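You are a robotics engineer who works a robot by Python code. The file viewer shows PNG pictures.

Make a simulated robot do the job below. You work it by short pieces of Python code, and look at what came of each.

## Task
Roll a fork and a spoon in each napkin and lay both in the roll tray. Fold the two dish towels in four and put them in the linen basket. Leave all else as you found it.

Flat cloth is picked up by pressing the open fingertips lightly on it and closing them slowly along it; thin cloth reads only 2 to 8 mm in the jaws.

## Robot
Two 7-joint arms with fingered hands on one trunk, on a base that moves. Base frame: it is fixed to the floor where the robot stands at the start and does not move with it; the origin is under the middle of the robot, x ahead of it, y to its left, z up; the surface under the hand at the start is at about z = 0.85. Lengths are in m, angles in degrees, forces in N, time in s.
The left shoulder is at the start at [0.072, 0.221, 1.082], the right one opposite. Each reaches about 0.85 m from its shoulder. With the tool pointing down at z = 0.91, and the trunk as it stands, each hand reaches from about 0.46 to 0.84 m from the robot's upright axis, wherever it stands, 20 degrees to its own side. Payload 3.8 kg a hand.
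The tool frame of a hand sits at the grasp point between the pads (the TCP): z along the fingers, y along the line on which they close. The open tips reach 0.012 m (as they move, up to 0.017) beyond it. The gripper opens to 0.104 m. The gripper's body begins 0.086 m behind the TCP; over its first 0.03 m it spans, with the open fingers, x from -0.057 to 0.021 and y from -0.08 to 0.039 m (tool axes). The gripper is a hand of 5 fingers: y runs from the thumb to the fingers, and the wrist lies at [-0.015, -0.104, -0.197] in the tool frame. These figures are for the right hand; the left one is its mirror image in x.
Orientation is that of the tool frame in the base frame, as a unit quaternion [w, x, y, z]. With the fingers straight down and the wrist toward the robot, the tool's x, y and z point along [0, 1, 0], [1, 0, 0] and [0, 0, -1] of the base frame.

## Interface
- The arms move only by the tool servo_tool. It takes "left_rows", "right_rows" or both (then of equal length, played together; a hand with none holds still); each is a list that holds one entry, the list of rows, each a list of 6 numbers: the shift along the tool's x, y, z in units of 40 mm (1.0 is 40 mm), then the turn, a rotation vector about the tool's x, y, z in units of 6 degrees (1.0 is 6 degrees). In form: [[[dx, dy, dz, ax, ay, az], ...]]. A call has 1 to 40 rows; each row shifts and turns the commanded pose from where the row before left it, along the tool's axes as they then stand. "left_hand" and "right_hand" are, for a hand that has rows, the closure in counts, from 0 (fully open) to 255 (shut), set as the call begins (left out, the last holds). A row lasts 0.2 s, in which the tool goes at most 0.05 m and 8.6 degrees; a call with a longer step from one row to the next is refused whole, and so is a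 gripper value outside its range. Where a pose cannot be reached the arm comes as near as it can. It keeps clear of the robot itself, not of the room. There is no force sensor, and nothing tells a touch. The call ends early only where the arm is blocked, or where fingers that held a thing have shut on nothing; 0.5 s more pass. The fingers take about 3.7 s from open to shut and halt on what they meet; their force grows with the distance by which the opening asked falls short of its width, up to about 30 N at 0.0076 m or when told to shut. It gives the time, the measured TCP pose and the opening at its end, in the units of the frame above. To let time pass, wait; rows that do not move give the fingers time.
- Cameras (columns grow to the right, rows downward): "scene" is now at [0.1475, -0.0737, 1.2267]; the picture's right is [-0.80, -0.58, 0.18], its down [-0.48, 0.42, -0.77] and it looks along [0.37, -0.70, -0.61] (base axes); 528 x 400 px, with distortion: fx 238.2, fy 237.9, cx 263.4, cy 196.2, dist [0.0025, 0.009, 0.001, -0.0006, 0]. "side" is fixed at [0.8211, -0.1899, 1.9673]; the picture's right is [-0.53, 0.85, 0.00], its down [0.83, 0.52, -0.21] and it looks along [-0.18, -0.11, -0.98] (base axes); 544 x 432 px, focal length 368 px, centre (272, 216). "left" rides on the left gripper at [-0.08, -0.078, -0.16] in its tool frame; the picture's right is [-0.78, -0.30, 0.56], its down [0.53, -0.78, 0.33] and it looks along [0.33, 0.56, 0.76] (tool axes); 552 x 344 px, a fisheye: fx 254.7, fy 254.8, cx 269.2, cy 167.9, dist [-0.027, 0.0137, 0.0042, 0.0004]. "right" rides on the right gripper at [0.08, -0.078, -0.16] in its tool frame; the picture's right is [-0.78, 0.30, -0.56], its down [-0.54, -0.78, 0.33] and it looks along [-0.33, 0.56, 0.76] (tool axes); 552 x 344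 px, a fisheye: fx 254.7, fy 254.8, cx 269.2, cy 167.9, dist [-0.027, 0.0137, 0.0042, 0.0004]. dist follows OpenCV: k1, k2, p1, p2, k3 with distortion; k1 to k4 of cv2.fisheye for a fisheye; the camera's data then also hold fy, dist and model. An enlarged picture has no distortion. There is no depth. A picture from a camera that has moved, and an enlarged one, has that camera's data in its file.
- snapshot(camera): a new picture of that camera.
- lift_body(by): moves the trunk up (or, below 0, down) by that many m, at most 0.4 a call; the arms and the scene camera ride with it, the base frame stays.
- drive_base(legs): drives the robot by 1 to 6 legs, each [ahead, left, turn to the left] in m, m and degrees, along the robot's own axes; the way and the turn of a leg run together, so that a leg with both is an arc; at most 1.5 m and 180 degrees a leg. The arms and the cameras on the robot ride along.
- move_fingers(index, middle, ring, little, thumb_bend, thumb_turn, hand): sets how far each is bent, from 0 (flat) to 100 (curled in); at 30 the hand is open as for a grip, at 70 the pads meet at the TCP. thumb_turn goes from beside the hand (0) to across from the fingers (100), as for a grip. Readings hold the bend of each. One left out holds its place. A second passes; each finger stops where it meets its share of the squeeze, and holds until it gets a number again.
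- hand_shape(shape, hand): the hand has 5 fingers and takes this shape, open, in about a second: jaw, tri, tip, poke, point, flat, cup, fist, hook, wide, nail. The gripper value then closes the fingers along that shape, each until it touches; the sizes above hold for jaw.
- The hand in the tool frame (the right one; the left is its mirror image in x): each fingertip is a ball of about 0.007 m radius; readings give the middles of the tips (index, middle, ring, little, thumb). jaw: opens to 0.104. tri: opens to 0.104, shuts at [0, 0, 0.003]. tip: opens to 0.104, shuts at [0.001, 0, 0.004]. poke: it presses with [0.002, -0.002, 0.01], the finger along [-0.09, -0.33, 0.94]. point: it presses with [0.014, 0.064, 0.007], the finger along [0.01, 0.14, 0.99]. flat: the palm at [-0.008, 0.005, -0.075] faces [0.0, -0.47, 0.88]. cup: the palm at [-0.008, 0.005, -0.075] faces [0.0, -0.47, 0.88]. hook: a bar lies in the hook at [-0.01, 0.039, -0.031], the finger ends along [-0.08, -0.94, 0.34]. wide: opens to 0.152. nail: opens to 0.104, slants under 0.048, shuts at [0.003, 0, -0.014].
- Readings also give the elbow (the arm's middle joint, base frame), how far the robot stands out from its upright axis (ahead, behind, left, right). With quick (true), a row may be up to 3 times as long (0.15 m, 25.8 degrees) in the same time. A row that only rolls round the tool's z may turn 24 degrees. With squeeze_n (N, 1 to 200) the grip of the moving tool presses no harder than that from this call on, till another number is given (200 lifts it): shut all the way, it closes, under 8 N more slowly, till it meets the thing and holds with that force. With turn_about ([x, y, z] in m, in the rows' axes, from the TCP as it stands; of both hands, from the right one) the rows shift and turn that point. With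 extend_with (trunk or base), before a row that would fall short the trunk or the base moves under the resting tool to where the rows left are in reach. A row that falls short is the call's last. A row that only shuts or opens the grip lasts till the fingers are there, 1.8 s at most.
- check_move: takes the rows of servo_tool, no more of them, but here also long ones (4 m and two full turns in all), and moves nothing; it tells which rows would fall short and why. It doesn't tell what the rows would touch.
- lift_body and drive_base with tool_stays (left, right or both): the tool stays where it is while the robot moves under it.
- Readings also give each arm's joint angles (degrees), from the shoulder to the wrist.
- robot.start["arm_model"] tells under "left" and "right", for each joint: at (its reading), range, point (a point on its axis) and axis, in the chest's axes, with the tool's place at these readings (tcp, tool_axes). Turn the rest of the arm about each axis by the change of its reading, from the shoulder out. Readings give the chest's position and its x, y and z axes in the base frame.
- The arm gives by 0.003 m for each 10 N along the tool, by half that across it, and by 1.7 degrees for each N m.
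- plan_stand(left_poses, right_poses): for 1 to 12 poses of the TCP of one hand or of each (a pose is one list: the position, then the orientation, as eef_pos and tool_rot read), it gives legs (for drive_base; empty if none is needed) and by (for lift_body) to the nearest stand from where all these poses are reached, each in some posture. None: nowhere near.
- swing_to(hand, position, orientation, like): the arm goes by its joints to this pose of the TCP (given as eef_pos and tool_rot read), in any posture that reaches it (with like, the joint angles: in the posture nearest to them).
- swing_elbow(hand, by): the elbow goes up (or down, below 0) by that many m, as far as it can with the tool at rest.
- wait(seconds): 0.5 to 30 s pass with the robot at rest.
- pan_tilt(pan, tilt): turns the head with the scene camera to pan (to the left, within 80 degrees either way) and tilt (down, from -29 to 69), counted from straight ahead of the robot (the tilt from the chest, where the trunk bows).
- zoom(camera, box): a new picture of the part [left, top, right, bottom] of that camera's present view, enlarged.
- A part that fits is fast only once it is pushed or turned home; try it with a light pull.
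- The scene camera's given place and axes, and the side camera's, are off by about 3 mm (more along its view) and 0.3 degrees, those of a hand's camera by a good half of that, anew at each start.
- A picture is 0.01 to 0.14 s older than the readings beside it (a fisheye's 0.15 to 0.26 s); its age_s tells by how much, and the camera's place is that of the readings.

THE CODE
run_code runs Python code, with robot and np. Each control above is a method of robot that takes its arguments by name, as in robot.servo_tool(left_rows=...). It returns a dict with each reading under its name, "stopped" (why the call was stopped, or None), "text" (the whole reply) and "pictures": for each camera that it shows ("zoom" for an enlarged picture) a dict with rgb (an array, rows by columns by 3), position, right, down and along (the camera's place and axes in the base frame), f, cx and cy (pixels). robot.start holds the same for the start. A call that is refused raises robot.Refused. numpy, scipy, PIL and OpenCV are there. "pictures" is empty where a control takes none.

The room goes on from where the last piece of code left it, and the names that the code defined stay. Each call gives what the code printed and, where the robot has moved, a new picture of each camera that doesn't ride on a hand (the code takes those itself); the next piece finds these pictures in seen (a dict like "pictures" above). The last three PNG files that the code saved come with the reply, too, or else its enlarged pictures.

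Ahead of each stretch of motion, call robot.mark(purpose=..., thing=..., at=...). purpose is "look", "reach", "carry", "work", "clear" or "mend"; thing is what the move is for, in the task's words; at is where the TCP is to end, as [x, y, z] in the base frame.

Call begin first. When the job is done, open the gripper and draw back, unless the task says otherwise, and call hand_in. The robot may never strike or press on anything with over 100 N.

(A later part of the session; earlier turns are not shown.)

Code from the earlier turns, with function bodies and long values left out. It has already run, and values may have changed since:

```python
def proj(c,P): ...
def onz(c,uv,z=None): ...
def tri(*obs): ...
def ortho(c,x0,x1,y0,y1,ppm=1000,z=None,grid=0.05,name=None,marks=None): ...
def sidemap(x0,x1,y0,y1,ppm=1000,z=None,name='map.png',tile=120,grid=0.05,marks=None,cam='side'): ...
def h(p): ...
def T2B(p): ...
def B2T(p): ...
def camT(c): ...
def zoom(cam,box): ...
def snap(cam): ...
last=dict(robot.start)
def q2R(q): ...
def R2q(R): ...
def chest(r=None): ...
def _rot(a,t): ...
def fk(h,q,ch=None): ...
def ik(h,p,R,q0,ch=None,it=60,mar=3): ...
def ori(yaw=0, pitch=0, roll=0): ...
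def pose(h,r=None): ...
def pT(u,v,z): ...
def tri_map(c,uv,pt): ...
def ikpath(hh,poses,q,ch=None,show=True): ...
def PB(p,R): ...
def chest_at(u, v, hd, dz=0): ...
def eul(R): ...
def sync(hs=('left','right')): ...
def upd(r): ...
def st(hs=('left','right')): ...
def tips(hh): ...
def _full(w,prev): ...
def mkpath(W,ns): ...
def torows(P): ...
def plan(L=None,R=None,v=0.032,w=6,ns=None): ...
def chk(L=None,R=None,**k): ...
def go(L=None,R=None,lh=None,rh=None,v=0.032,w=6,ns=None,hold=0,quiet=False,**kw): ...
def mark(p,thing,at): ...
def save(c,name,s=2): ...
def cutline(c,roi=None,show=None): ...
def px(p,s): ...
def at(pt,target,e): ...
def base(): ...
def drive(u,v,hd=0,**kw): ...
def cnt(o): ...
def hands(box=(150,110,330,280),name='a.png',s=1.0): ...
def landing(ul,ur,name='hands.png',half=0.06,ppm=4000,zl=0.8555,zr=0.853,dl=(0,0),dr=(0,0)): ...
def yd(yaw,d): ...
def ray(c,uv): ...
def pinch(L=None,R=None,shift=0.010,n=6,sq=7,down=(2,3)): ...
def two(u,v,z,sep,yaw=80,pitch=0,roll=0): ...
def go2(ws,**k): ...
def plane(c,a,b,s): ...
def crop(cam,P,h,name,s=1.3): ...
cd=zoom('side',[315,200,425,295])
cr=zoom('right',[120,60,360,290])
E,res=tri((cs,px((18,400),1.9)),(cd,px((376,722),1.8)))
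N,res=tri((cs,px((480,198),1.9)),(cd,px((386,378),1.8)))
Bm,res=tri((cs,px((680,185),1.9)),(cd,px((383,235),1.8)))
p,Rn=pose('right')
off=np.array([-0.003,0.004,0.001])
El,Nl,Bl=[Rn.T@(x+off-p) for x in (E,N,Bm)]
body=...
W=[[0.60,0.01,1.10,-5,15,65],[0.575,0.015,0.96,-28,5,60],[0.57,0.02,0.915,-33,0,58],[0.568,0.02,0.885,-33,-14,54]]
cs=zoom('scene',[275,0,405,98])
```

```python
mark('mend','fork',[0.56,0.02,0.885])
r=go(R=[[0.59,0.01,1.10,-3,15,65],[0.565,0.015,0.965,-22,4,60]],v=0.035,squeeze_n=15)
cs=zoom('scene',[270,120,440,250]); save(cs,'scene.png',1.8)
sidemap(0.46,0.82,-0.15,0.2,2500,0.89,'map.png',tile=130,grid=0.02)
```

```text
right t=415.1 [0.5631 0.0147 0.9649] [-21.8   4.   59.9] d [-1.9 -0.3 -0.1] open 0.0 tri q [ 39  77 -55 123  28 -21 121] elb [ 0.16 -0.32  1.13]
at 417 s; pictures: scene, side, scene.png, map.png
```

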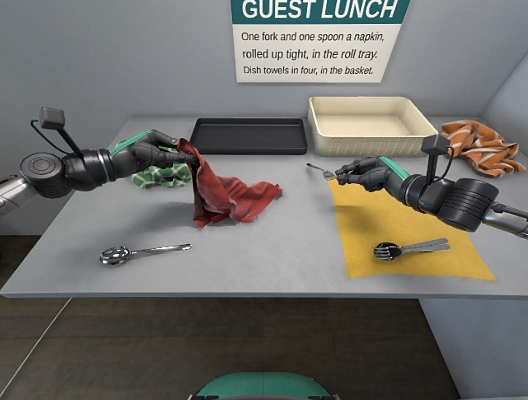

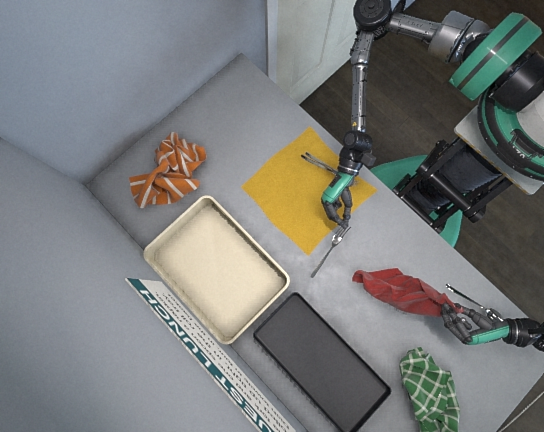

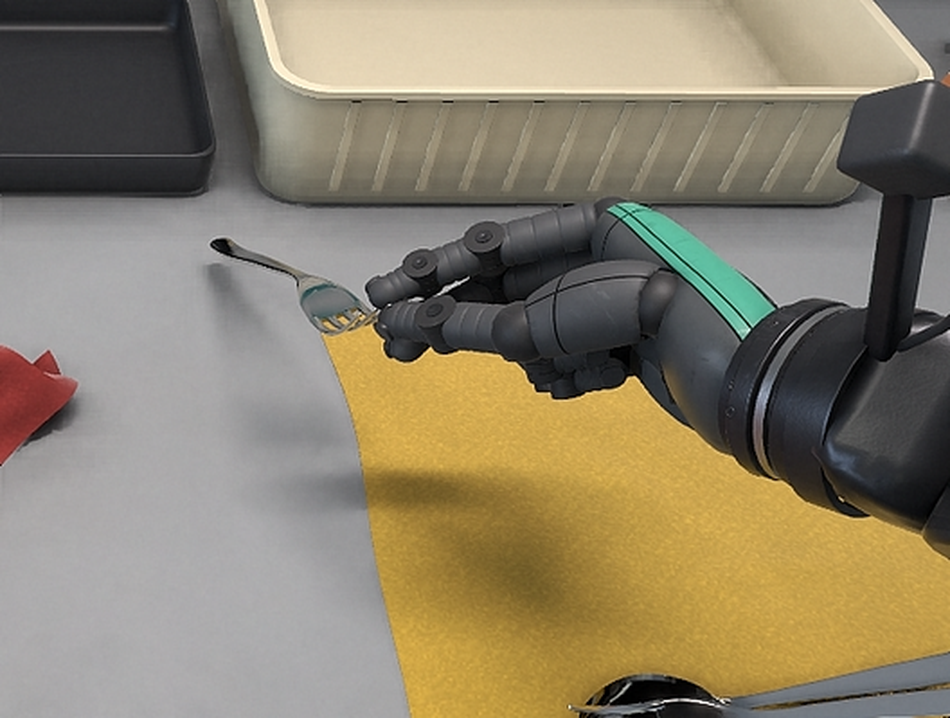

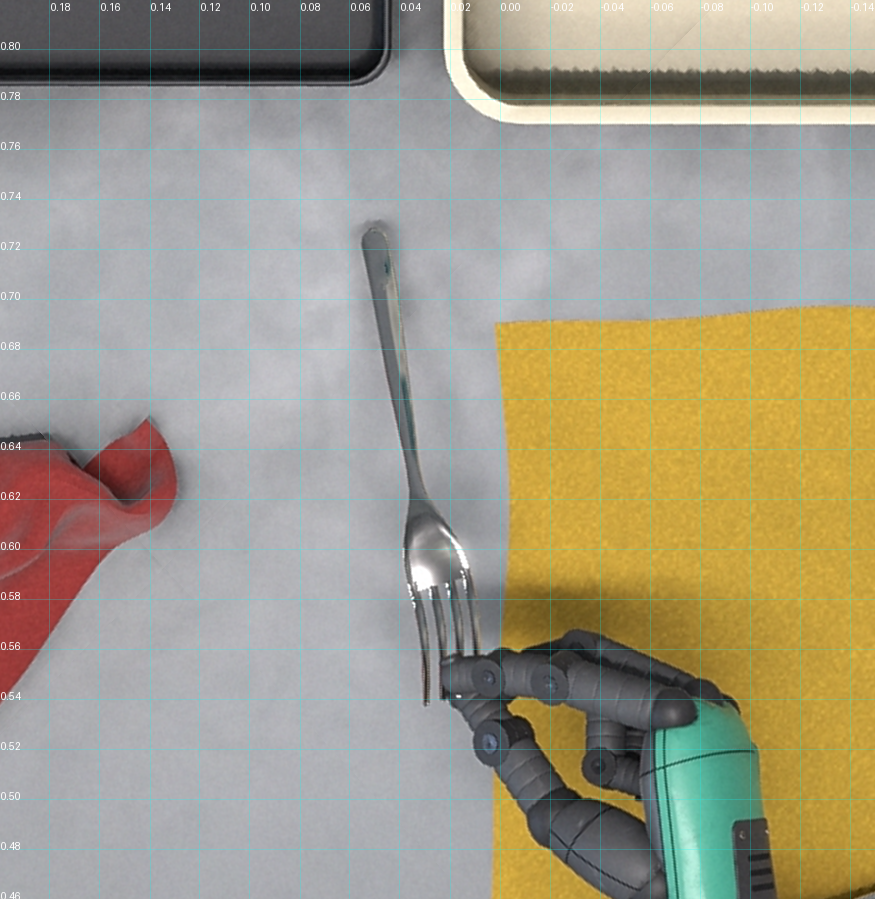

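```python
r=go(R=[[0.558,0.018,0.92,-28,-6,57],[0.555,0.02,0.887,-30,-17,53]],ns=[3,3],squeeze_n=15)
mark('clear','fork',[0.53,-0.02,0.93])
r=go(R=[[],[0.535,-0.002,0.895,-30,-17,50],[0.52,-0.01,0.95,-10,-10,30]],rh=cnt(0.035),ns=[4,3,4],squeeze_n=15)
cs=zoom('scene',[150,110,400,270]); save(cs,'scene.png',2)
sidemap(0.38,0.80,-0.08,0.45,2000,0.86,'map.png',tile=130,grid=0.02)
```

```text
right t=421.0 [0.5536 0.02   0.8878] [-30.  -16.9  53.1] d [-1.4  0.   0.8] open 0.0 tri q [ 13  63 -45 122 -30 -37 140] elb [ 0.13 -0.29  1.04]
right t=425.2 [ 0.519  -0.011   0.9499] [-10.1 -10.3  30. ] d [-1.  -1.  -0.1] open 0.0355 tri q [ 32  83 -45 134  30 -38  91] elb [ 0.14 -0.32  1.15]
at 427 s; pictures: scene, side, scene.png, map.png
```

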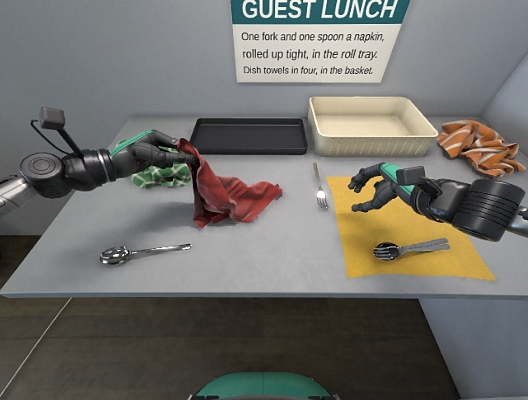

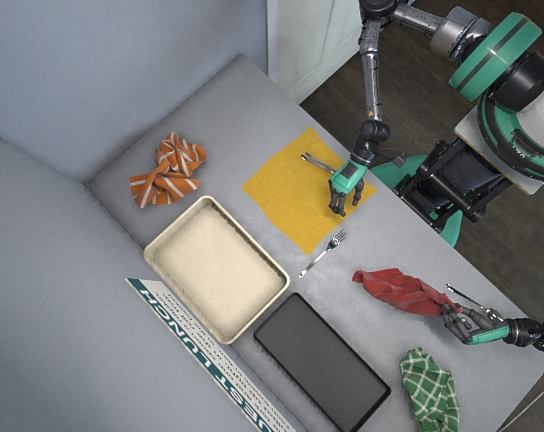

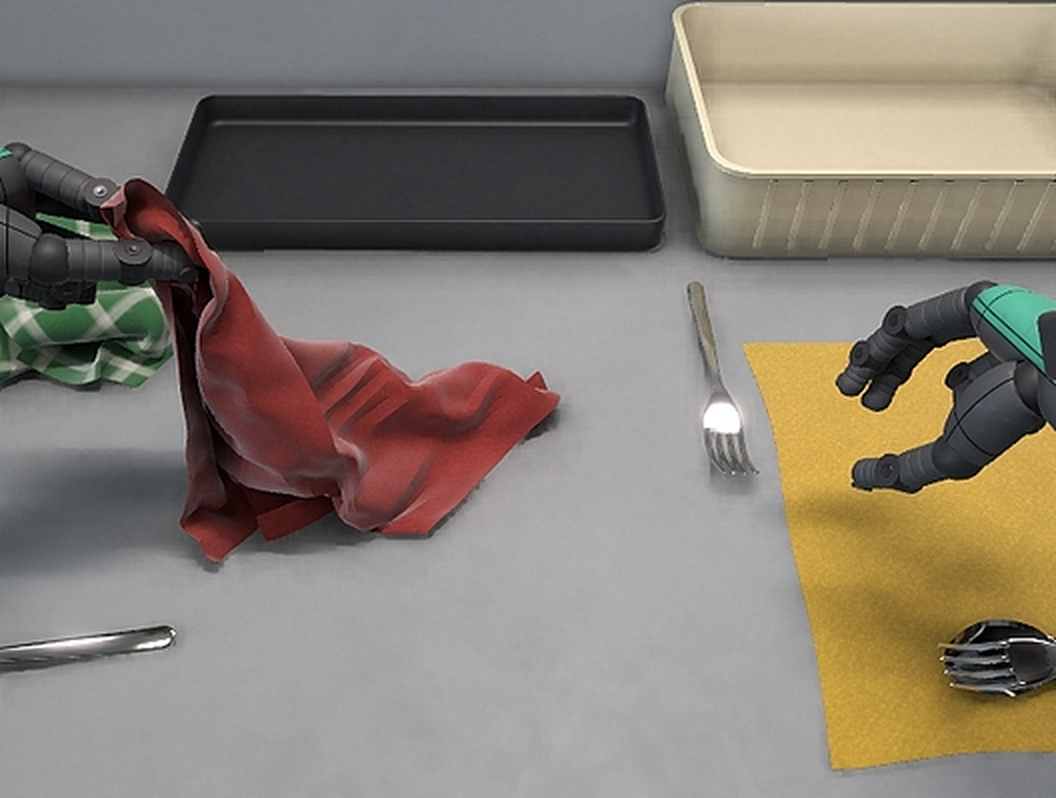

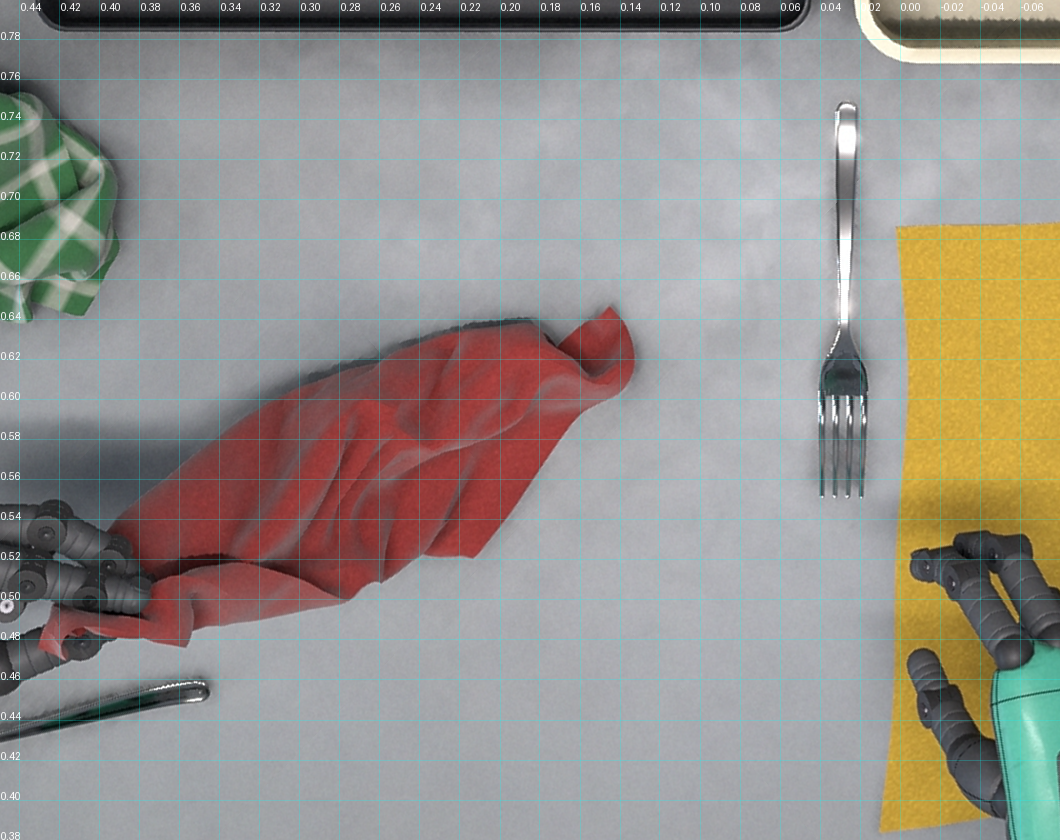

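```python
mark('mend','red napkin',[0.58,0.25,1.26])
r=go(L=[[0.57,0.29,1.16,0,0,-75],[0.58,0.25,1.265,0,-10,-75]],R=[[0.50,0.0,0.98,15,-10,25],[0.50,0.02,0.99,30,-15,20]],v=0.035,squeeze_n=15)
cs=zoom('scene',[150,0,350,225]); save(cs,'scene.png',2.2)
cr=snap('right'); save(cr,'r.png',2)
cl=snap('left'); save(cl,'l.png',2)
```

```text
left t=430.5 [0.5776 0.2495 1.2653] [  0.1 -10.3 -75.1] d [-2.4 -0.5  0.3] open 0.0 tri q [ 70  60 -45 114  91 -31  69] elb [0.25 0.65 1.14]
right t=430.5 [0.4987 0.0193 0.9898] [ 29.9 -15.   20.2] d [-1.3 -0.7 -0.2] open 0.0355 tri q [ 41  81 -43 126  91 -34  10] elb [ 0.15 -0.32  1.15]
at 432 s; pictures: scene, side, scene.png, r.png, l.png
```

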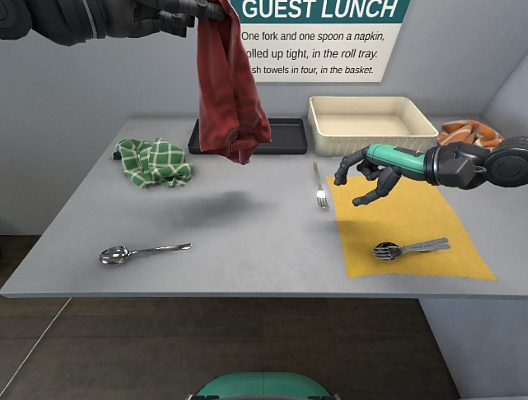

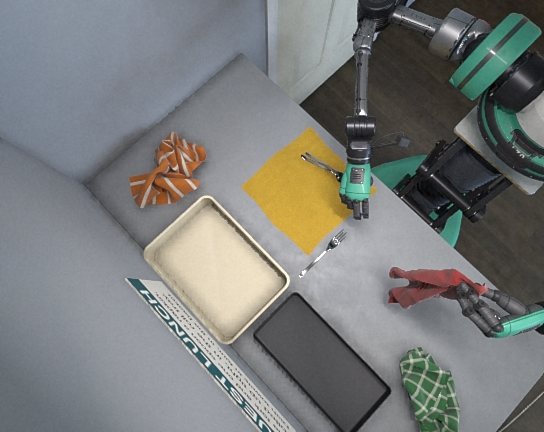

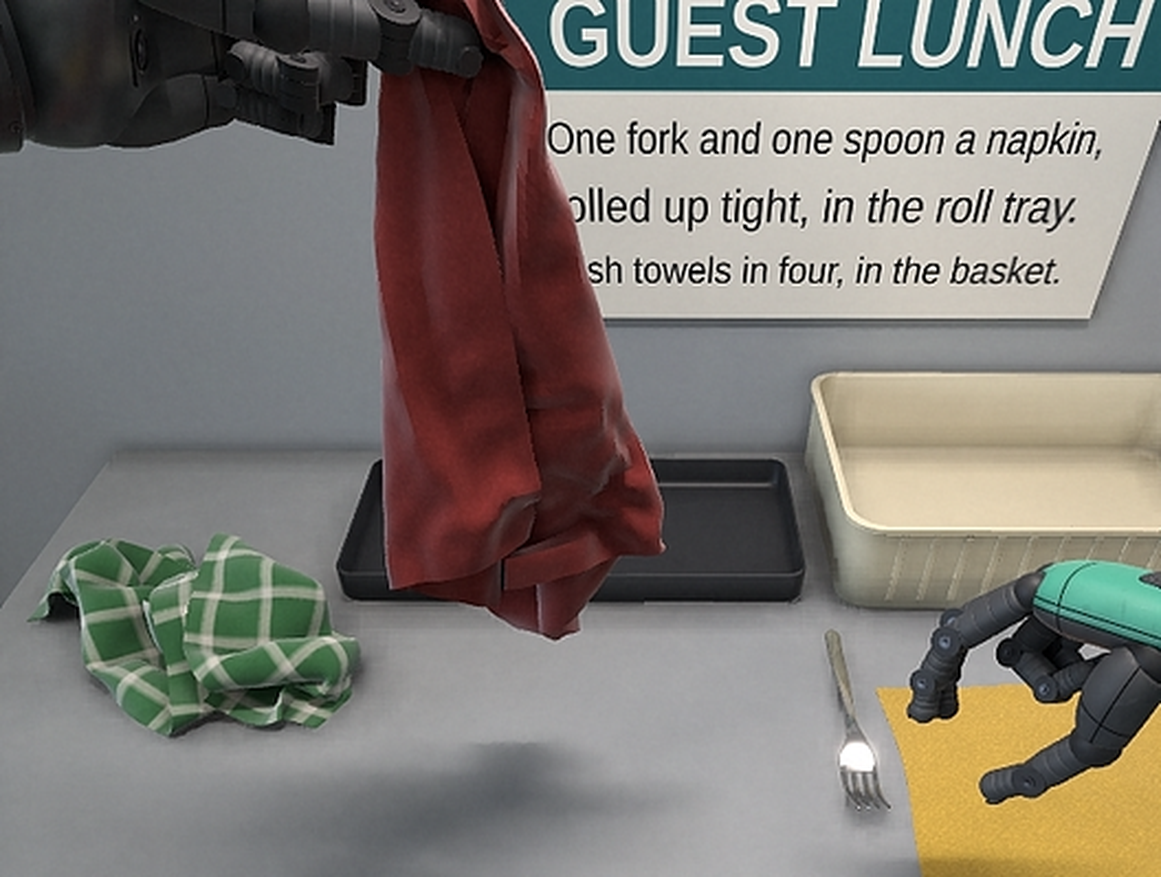

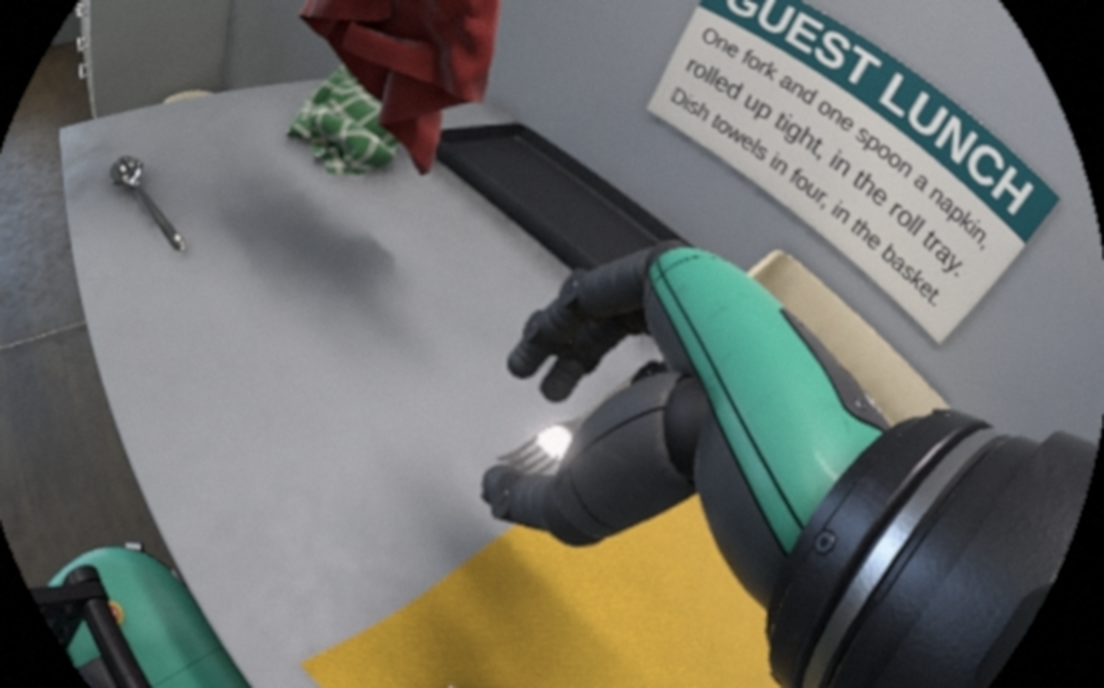

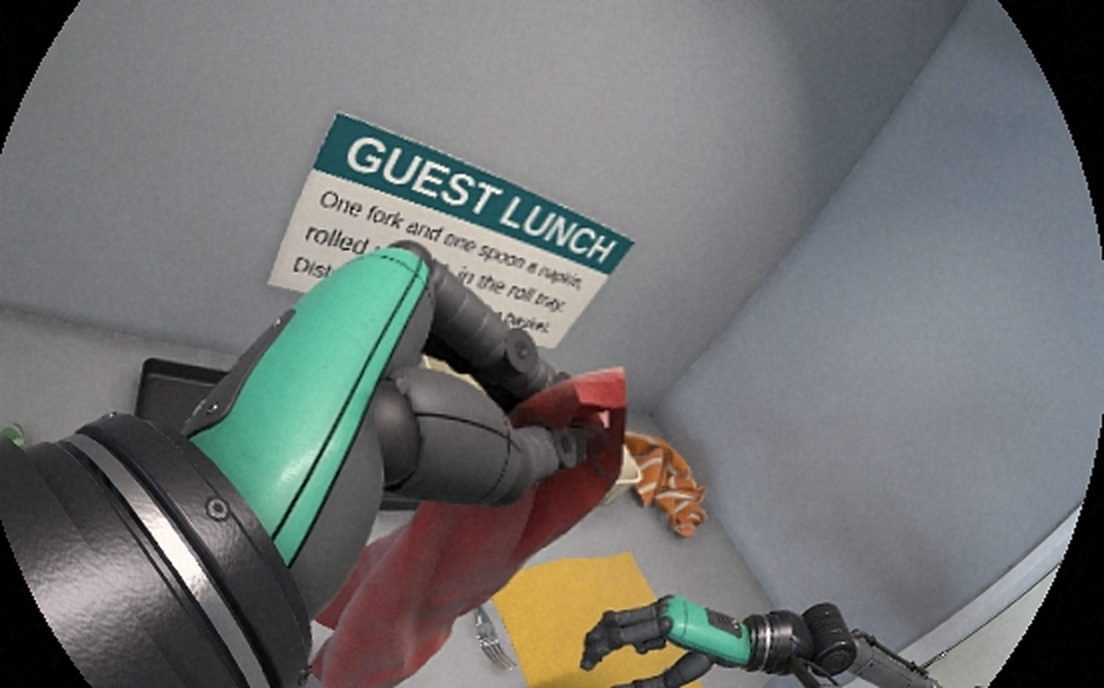

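```python
cs=zoom('scene',[190,100,285,172]); save(cs,'scene.png',2.2)
cr=zoom('right',[140,0,260,95]); save(cr,'r.png',1.8)
cd=zoom('side',[378,250,488,325]);save(cd,'b.png',2)
```

```text
at 436 s; pictures: scene.png, r.png, b.png
```

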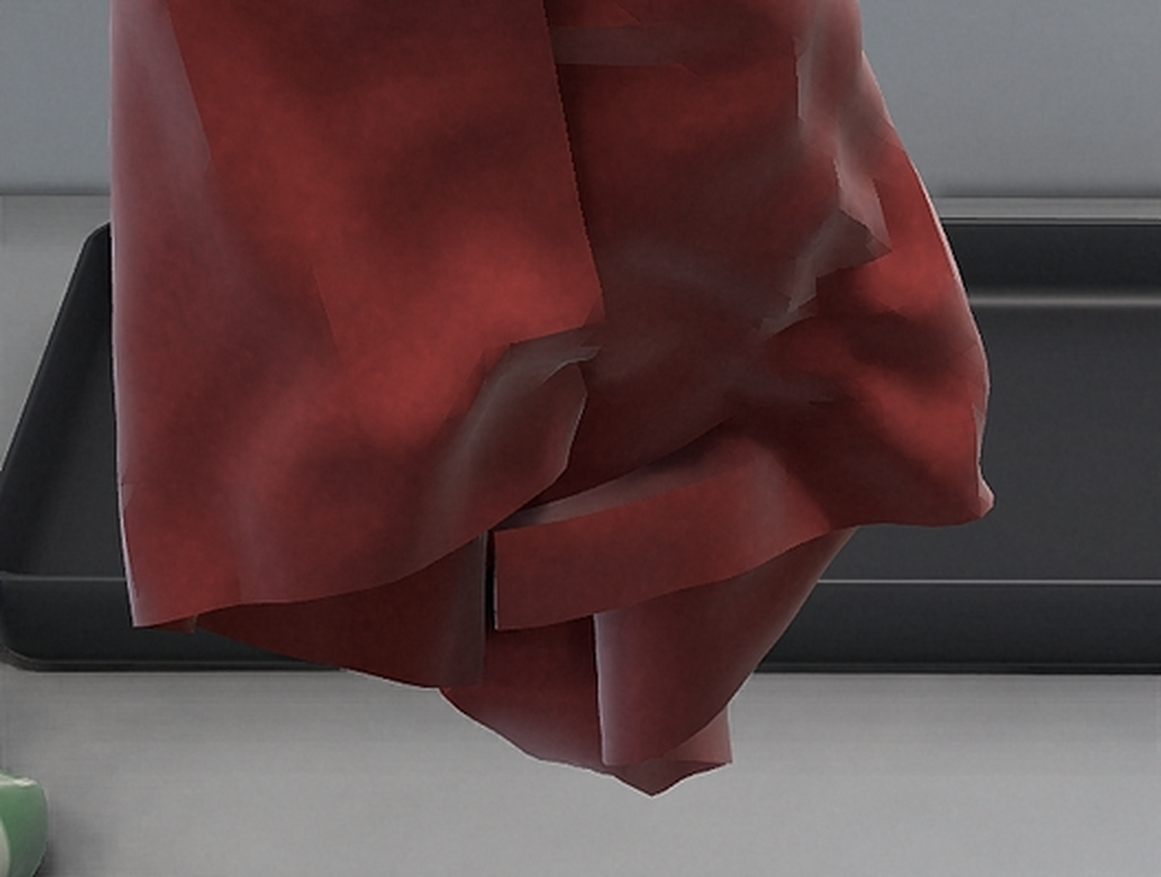

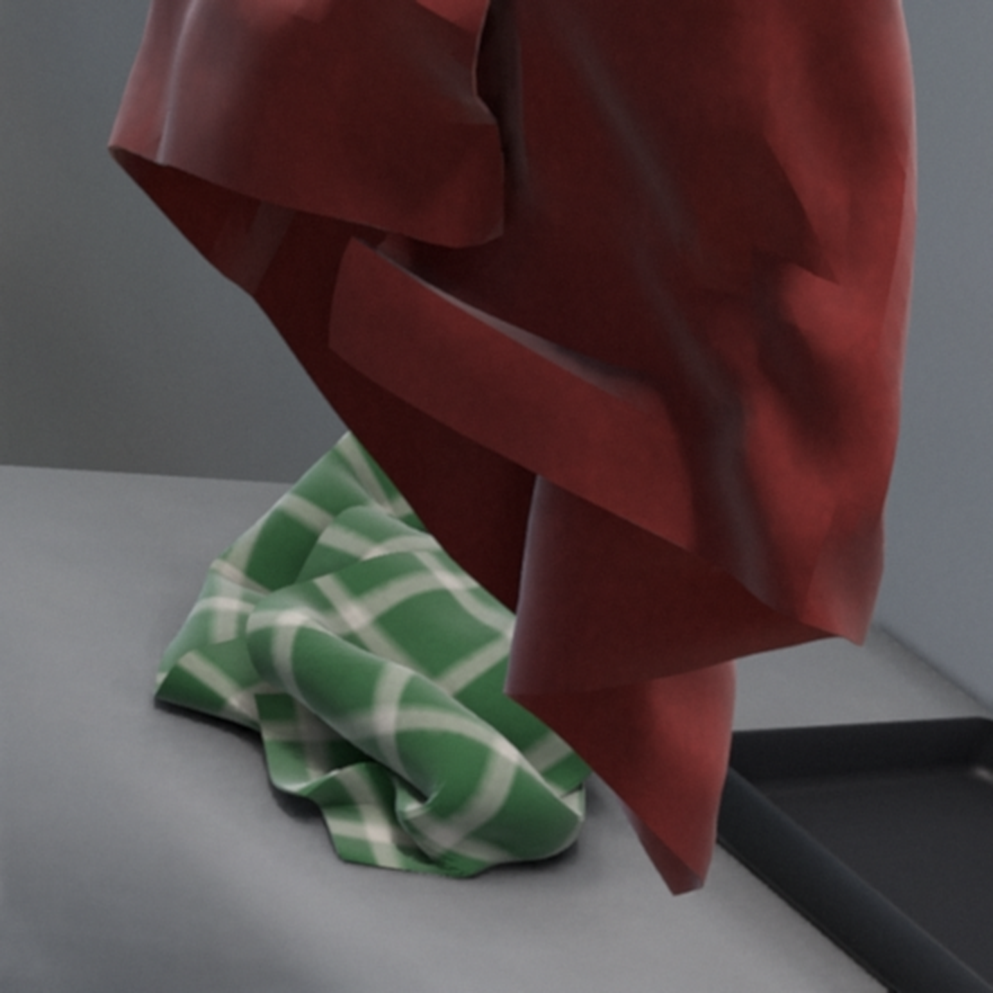

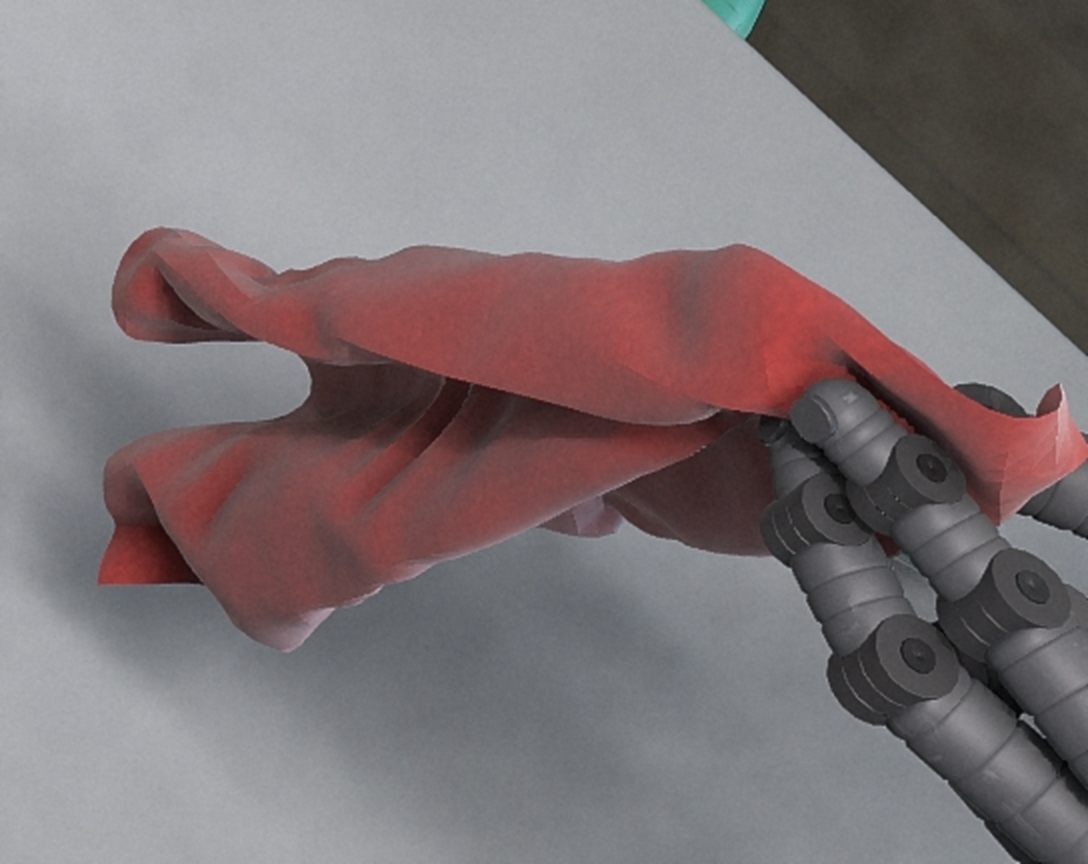

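```python
for nm,a,b in (('B',(565,475),(500,235)),('B crease',(595,350),(492,122)),('B fold bottom',(135,625),(112,148)),('D low',(497,628),(330,345)),('D up',(495,530),(352,238)),('D fold',(990,510),(862,640)),('mid fold',(603,765),(508,693)),('C',(652,795),(678,893))):
    p,res=tri((cs,px(a,2.2)),(cr,px(b,1.8)));print(nm,p.round(3),res)
print(tips('left')[[0,1,4]].round(3))
```

```text
B [0.552 0.233 1.077] [0.0027 0.0027]
B crease [0.549 0.228 1.096] [0.0017 0.0017]
B fold bottom [0.525 0.296 1.066] [0.0003 0.0003]
D low [0.533 0.244 1.059] [0.0009 0.0009]
D up [0.536 0.243 1.074] [0.0012 0.0012]
D fold [0.584 0.169 1.047] [0.0007 0.0007]
mid fold [0.564 0.234 1.007] [0.001 0.001]
C [0.612 0.232 0.96 ] [0.0012 0.0012]
[[0.579 0.243 1.275]
 [0.579 0.248 1.257]
 [0.57  0.245 1.264]]
at 436 s; pictures: none, as the robot has not moved
```

```python
WL=[[0.50,0.245,1.225,-5,-8,-70],[0.455,0.24,1.17,-8,-5,-65],[0.57,0.235,1.04,-5,0,-55],[0.705,0.23,0.895,0,0,-38]]
chk(L=WL)
ikpath('left',[(w[:3],ori(*w[3:])) for w in WL],np.array(last['left_joint angles']),chest_at(*base()))
```

```text
rows 19
every row is in reach
left fingertips at the last pose, as now bent (base frame): [[0.738, 0.05, 0.899], [0.739, 0.065, 0.888], [0.747, 0.121, 0.932], [0.749, 0.133, 0.929], [0.73, 0.059, 0.893]]
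[0.5   0.245 1.225] err 0.0002 worst 0.0002 [ 65.  71. -43. 128.  96. -30.  69.] elbow [0.2  0.68 1.15]
[0.455 0.24  1.17 ] err 0.0001 worst 0.0001 [ 60.  79. -45. 137.  95. -28.  68.] elbow [0.17 0.69 1.16]
[0.57  0.235 1.04 ] err 0.0000 worst 0.0000 [ 59.  58. -57. 113.  79. -36.  61.] elbow [0.24 0.64 1.1 ]
[0.705 0.23  0.895] err 0.0001 worst 0.0001 [ 65.  32. -67.  74.  67. -37.  48.] elbow [0.32 0.54 1.07]
at 439 s; pictures: scene, side
```

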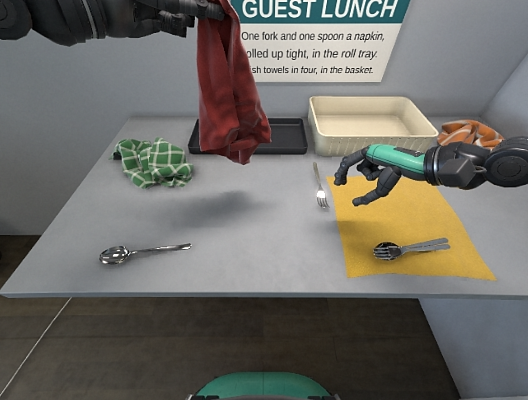

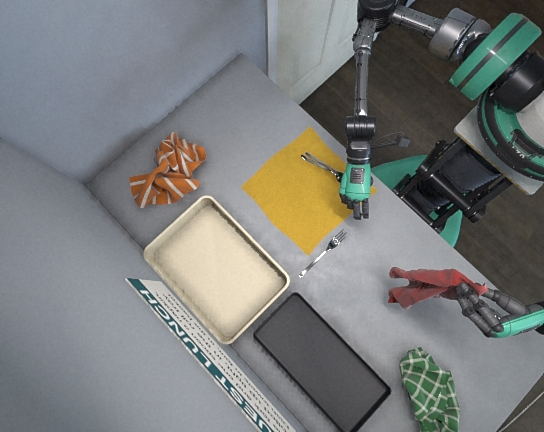

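```python
WL[1][2]=1.185;WL[0][2]=1.235
mark('mend','red napkin',WL[-1])
r=go(L=WL,v=0.028,squeeze_n=15)
r=go(L=[[],[0.70,0.27,0.93,-5,0,-35],[0.62,0.36,0.975,-30,0,-10]],lh=cnt(0.04),ns=[4,3,4],squeeze_n=15)
sidemap(0.38,0.80,0.02,0.42,2200,0.865,'map.png',tile=100,grid=0.02)
cs=zoom('scene',[170,140,330,265]); save(cs,'scene.png',2)
```

```text
left t=443.6 [0.7042 0.23   0.8951] [ -0.1  -0.  -38.2] d [-0.8  0.   0.1] open 0.0 tri q [ 64  32 -66  74  67 -37  48] elb [0.32 0.54 1.07]
left t=447.6 [0.6179 0.36   0.9751] [-29.8   0.   -9.9] d [-2.1 -0.   0.1] open 0.0401 tri q [ 73  54 -65  95  82 -60  10] elb [0.27 0.63 1.13]
at 448 s; pictures: scene, side, map.png, scene.png
```

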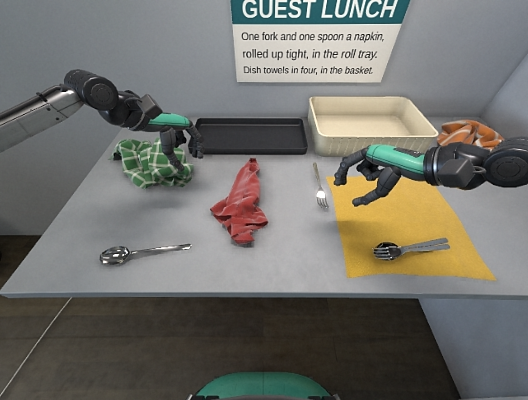

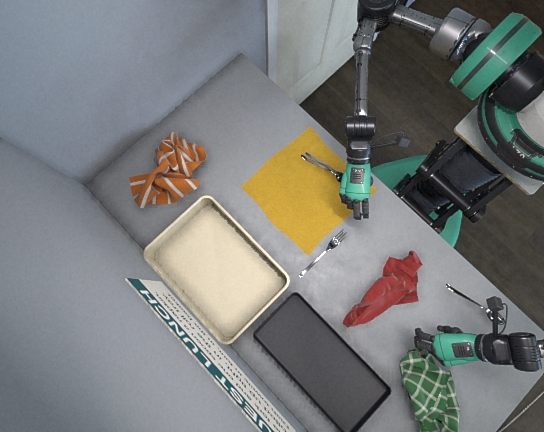

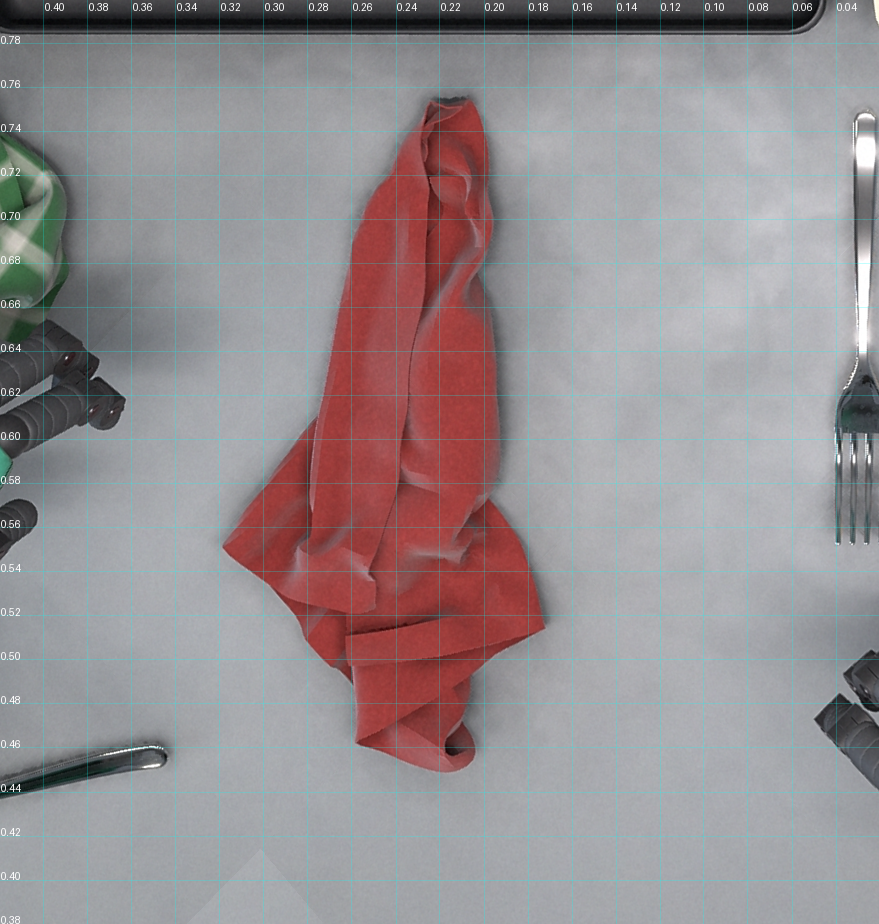

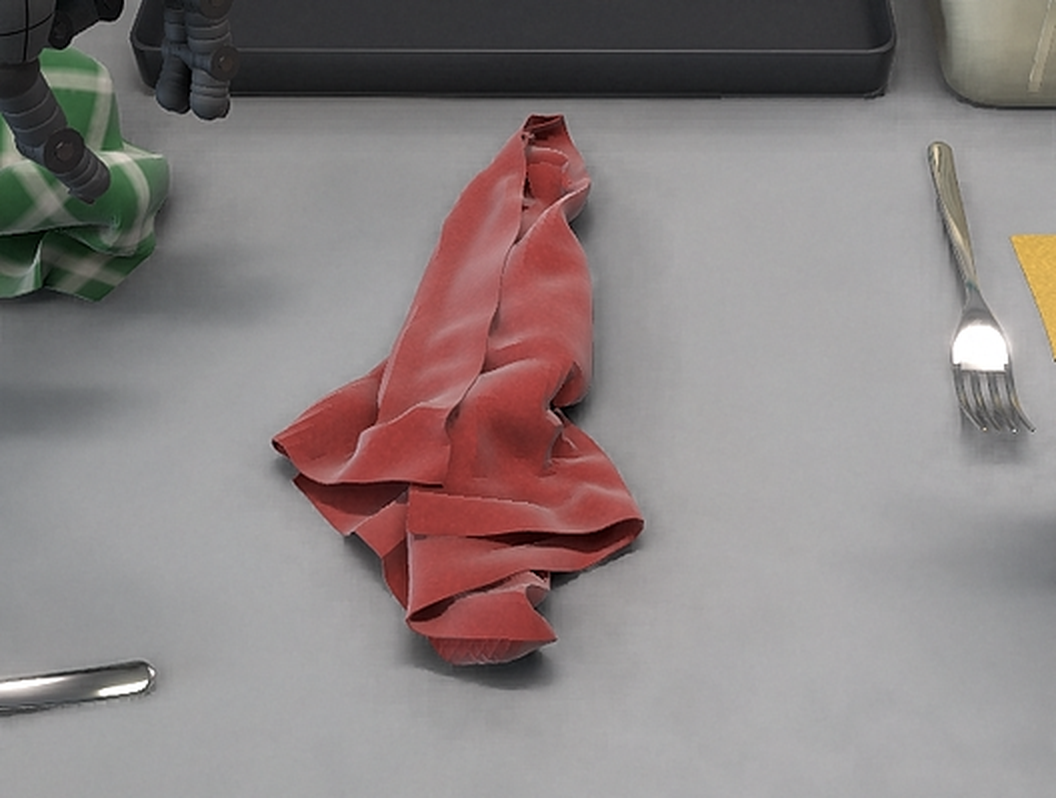

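```python
cs=zoom('scene',[205,195,275,250]); save(cs,'scene.png',2)
cd=snap('side');uv=proj(cd,[[0.505,0.245,0.865]])[0];cd=zoom('side',[uv[0]-30,uv[1]-24,uv[0]+30,uv[1]+24]);save(cd,'b.png',1.8)
cl=snap('left');uv=proj(cl,[[0.505,0.245,0.865]])[0];print(uv);cl=zoom('left',[uv[0]-60,uv[1]-55,uv[0]+60,uv[1]+55]);save(cl,'l.png',1.7)
```

```text
[447.79513666 204.80703899]
at 448 s; pictures: scene.png, b.png, l.png
```

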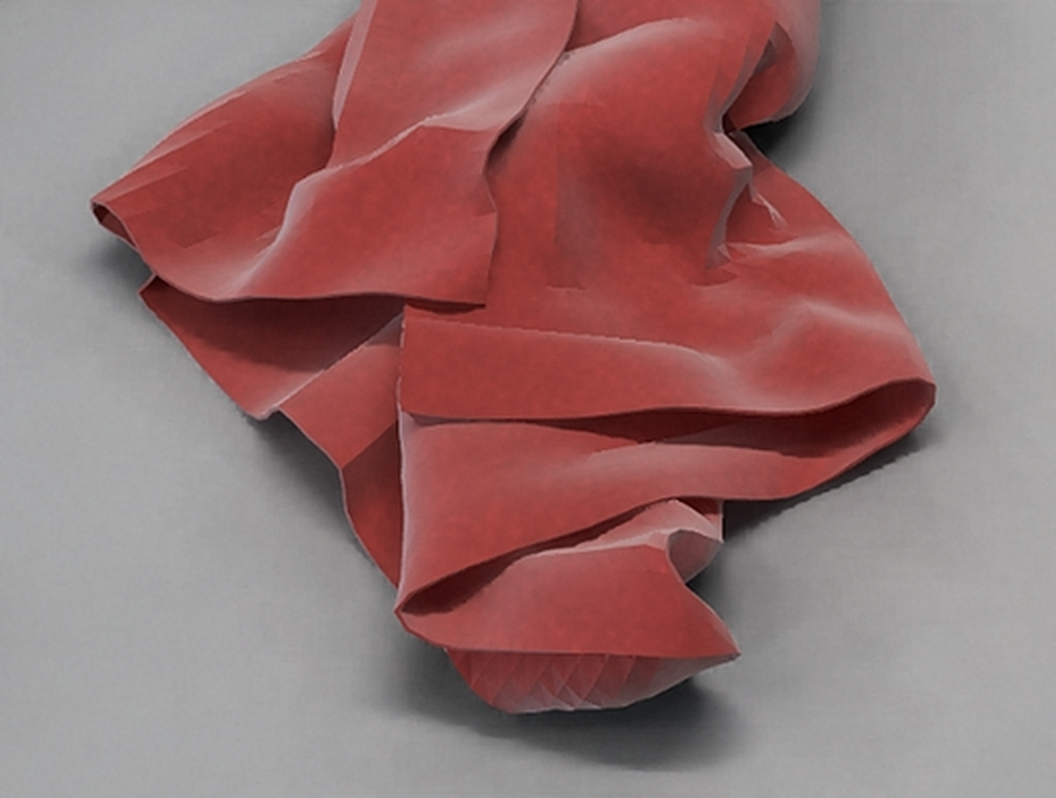

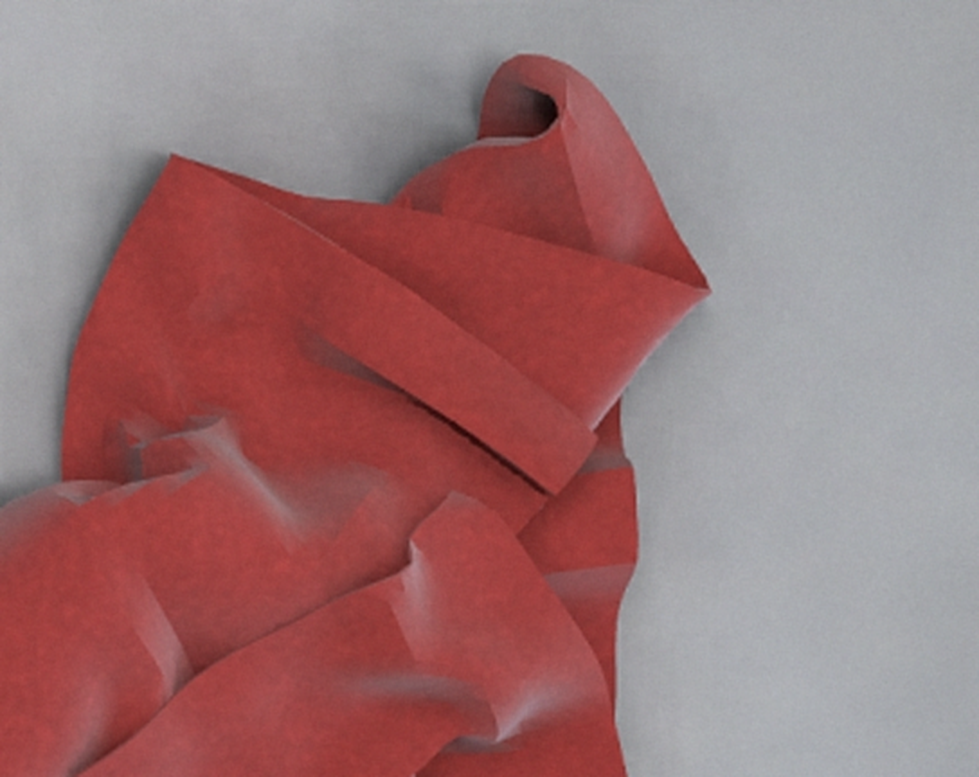

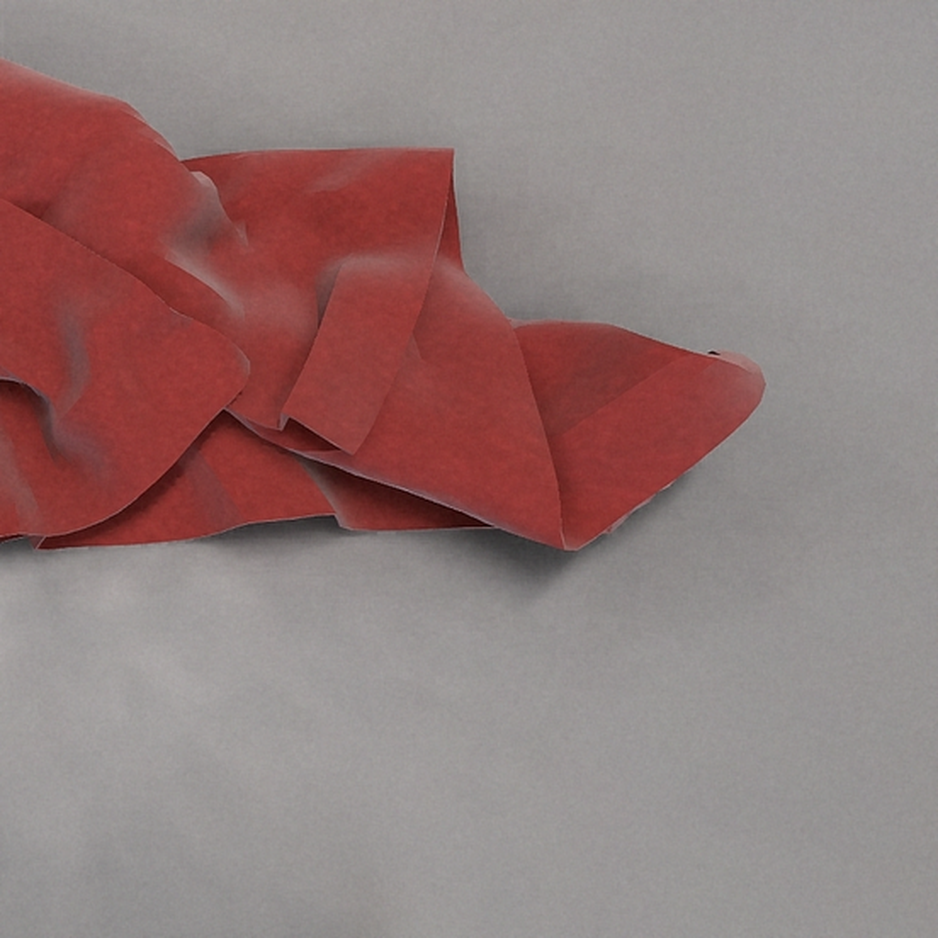

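```python
for nm,a,b,c_ in (('D corner',(403,412),(598,433),(355,453)),('D crease',(405,308),(552,495),(287,416)),('B',(485,303),(452,493),(247,368)),('fold R',(933,385),(172,155),(452,150)),('mid fold',(398,608),(710,291),(568,548))):
    p,res=tri((cs,px(a,2)),(cd,px(b,1.8)));p2,r2=tri((cs,px(a,2)),(cl,px(c_,1.7)));print(nm,p.round(4),res,p2.round(4),r2)
sidemap(0.68,0.78,0.16,0.28,7000,0.865,'map.png',tile=50,grid=0.02)
c=zoom('scene',[232,150,272,182]); save(c,'scene.png',1.6)
```

```text
D corner [0.5018 0.2575 0.8811] [0.0002 0.0002] [0.502  0.2575 0.8812] [0.0003 0.0003]
D crease [0.5179 0.2578 0.887 ] [0.0004 0.0004] [0.5161 0.2584 0.8889] [0.0006 0.0006]
B [0.5273 0.247  0.8763] [0. 0.] [0.5269 0.2474 0.8764] [0.0004 0.0004]
fold R [0.5159 0.1727 0.8691] [0.0008 0.0008] [0.5155 0.173  0.8706] [0.0007 0.0007]
mid fold [0.4671 0.2555 0.8785] [0.0001 0.0001] [0.4667 0.2554 0.8792] [0.0001 0.0001]
at 448 s; pictures: map.png, scene.png
```

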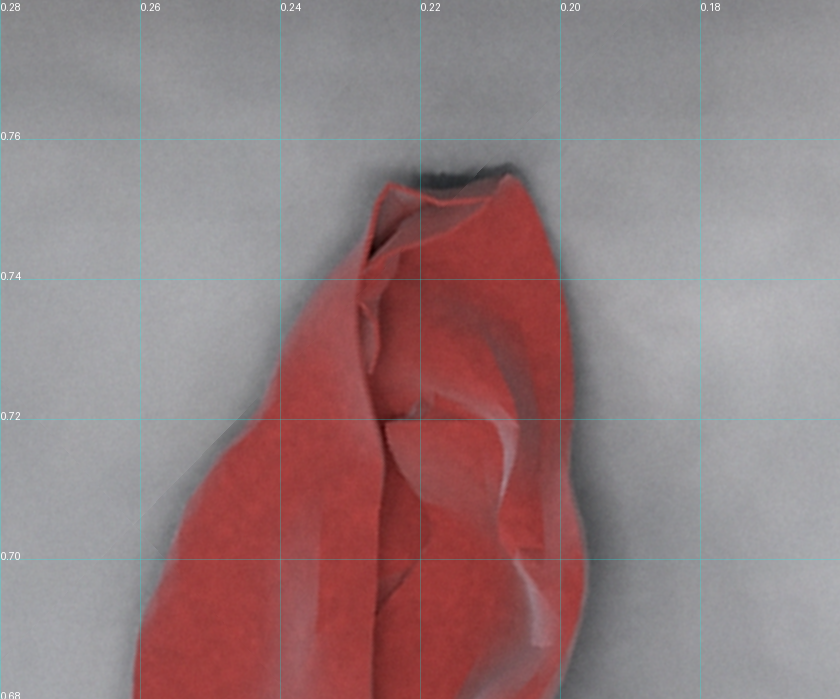

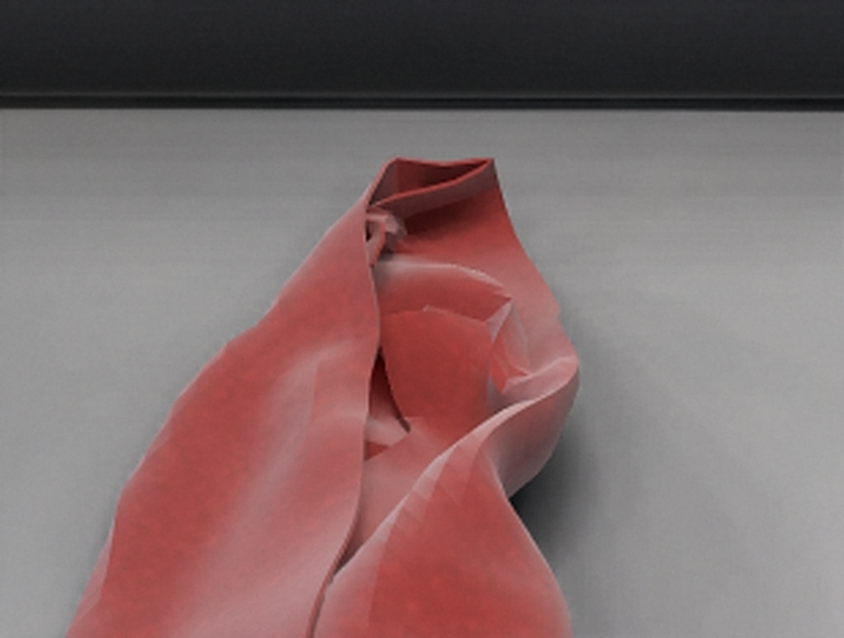

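```python
mark('mend','red napkin',[0.511,0.248,0.88])
r=go(R=[[0.505,0.18,0.96,18,-4,5],[0.511,0.248,0.92,10,0,0],[0.511,0.248,0.898,10,0,0]],rh=cnt(0.022),ns=[5,3,2],squeeze_n=15)
c=zoom('right',[190,150,310,270]); save(c,'r.png',1.6)
landing(None,1,zr=0.876,half=0.05,ppm=6000)
```

```text
right t=450.0 [0.5101 0.2476 0.898 ] [ 9.9 -0.1 -0.1] d [-0.9 -0.4  0. ] open 0.0216 tri q [ 59  18 -72 107  23 -90  66] elb [ 0.33 -0.1   1.03]
at 450 s; pictures: scene, side, r.png, hands.png
```

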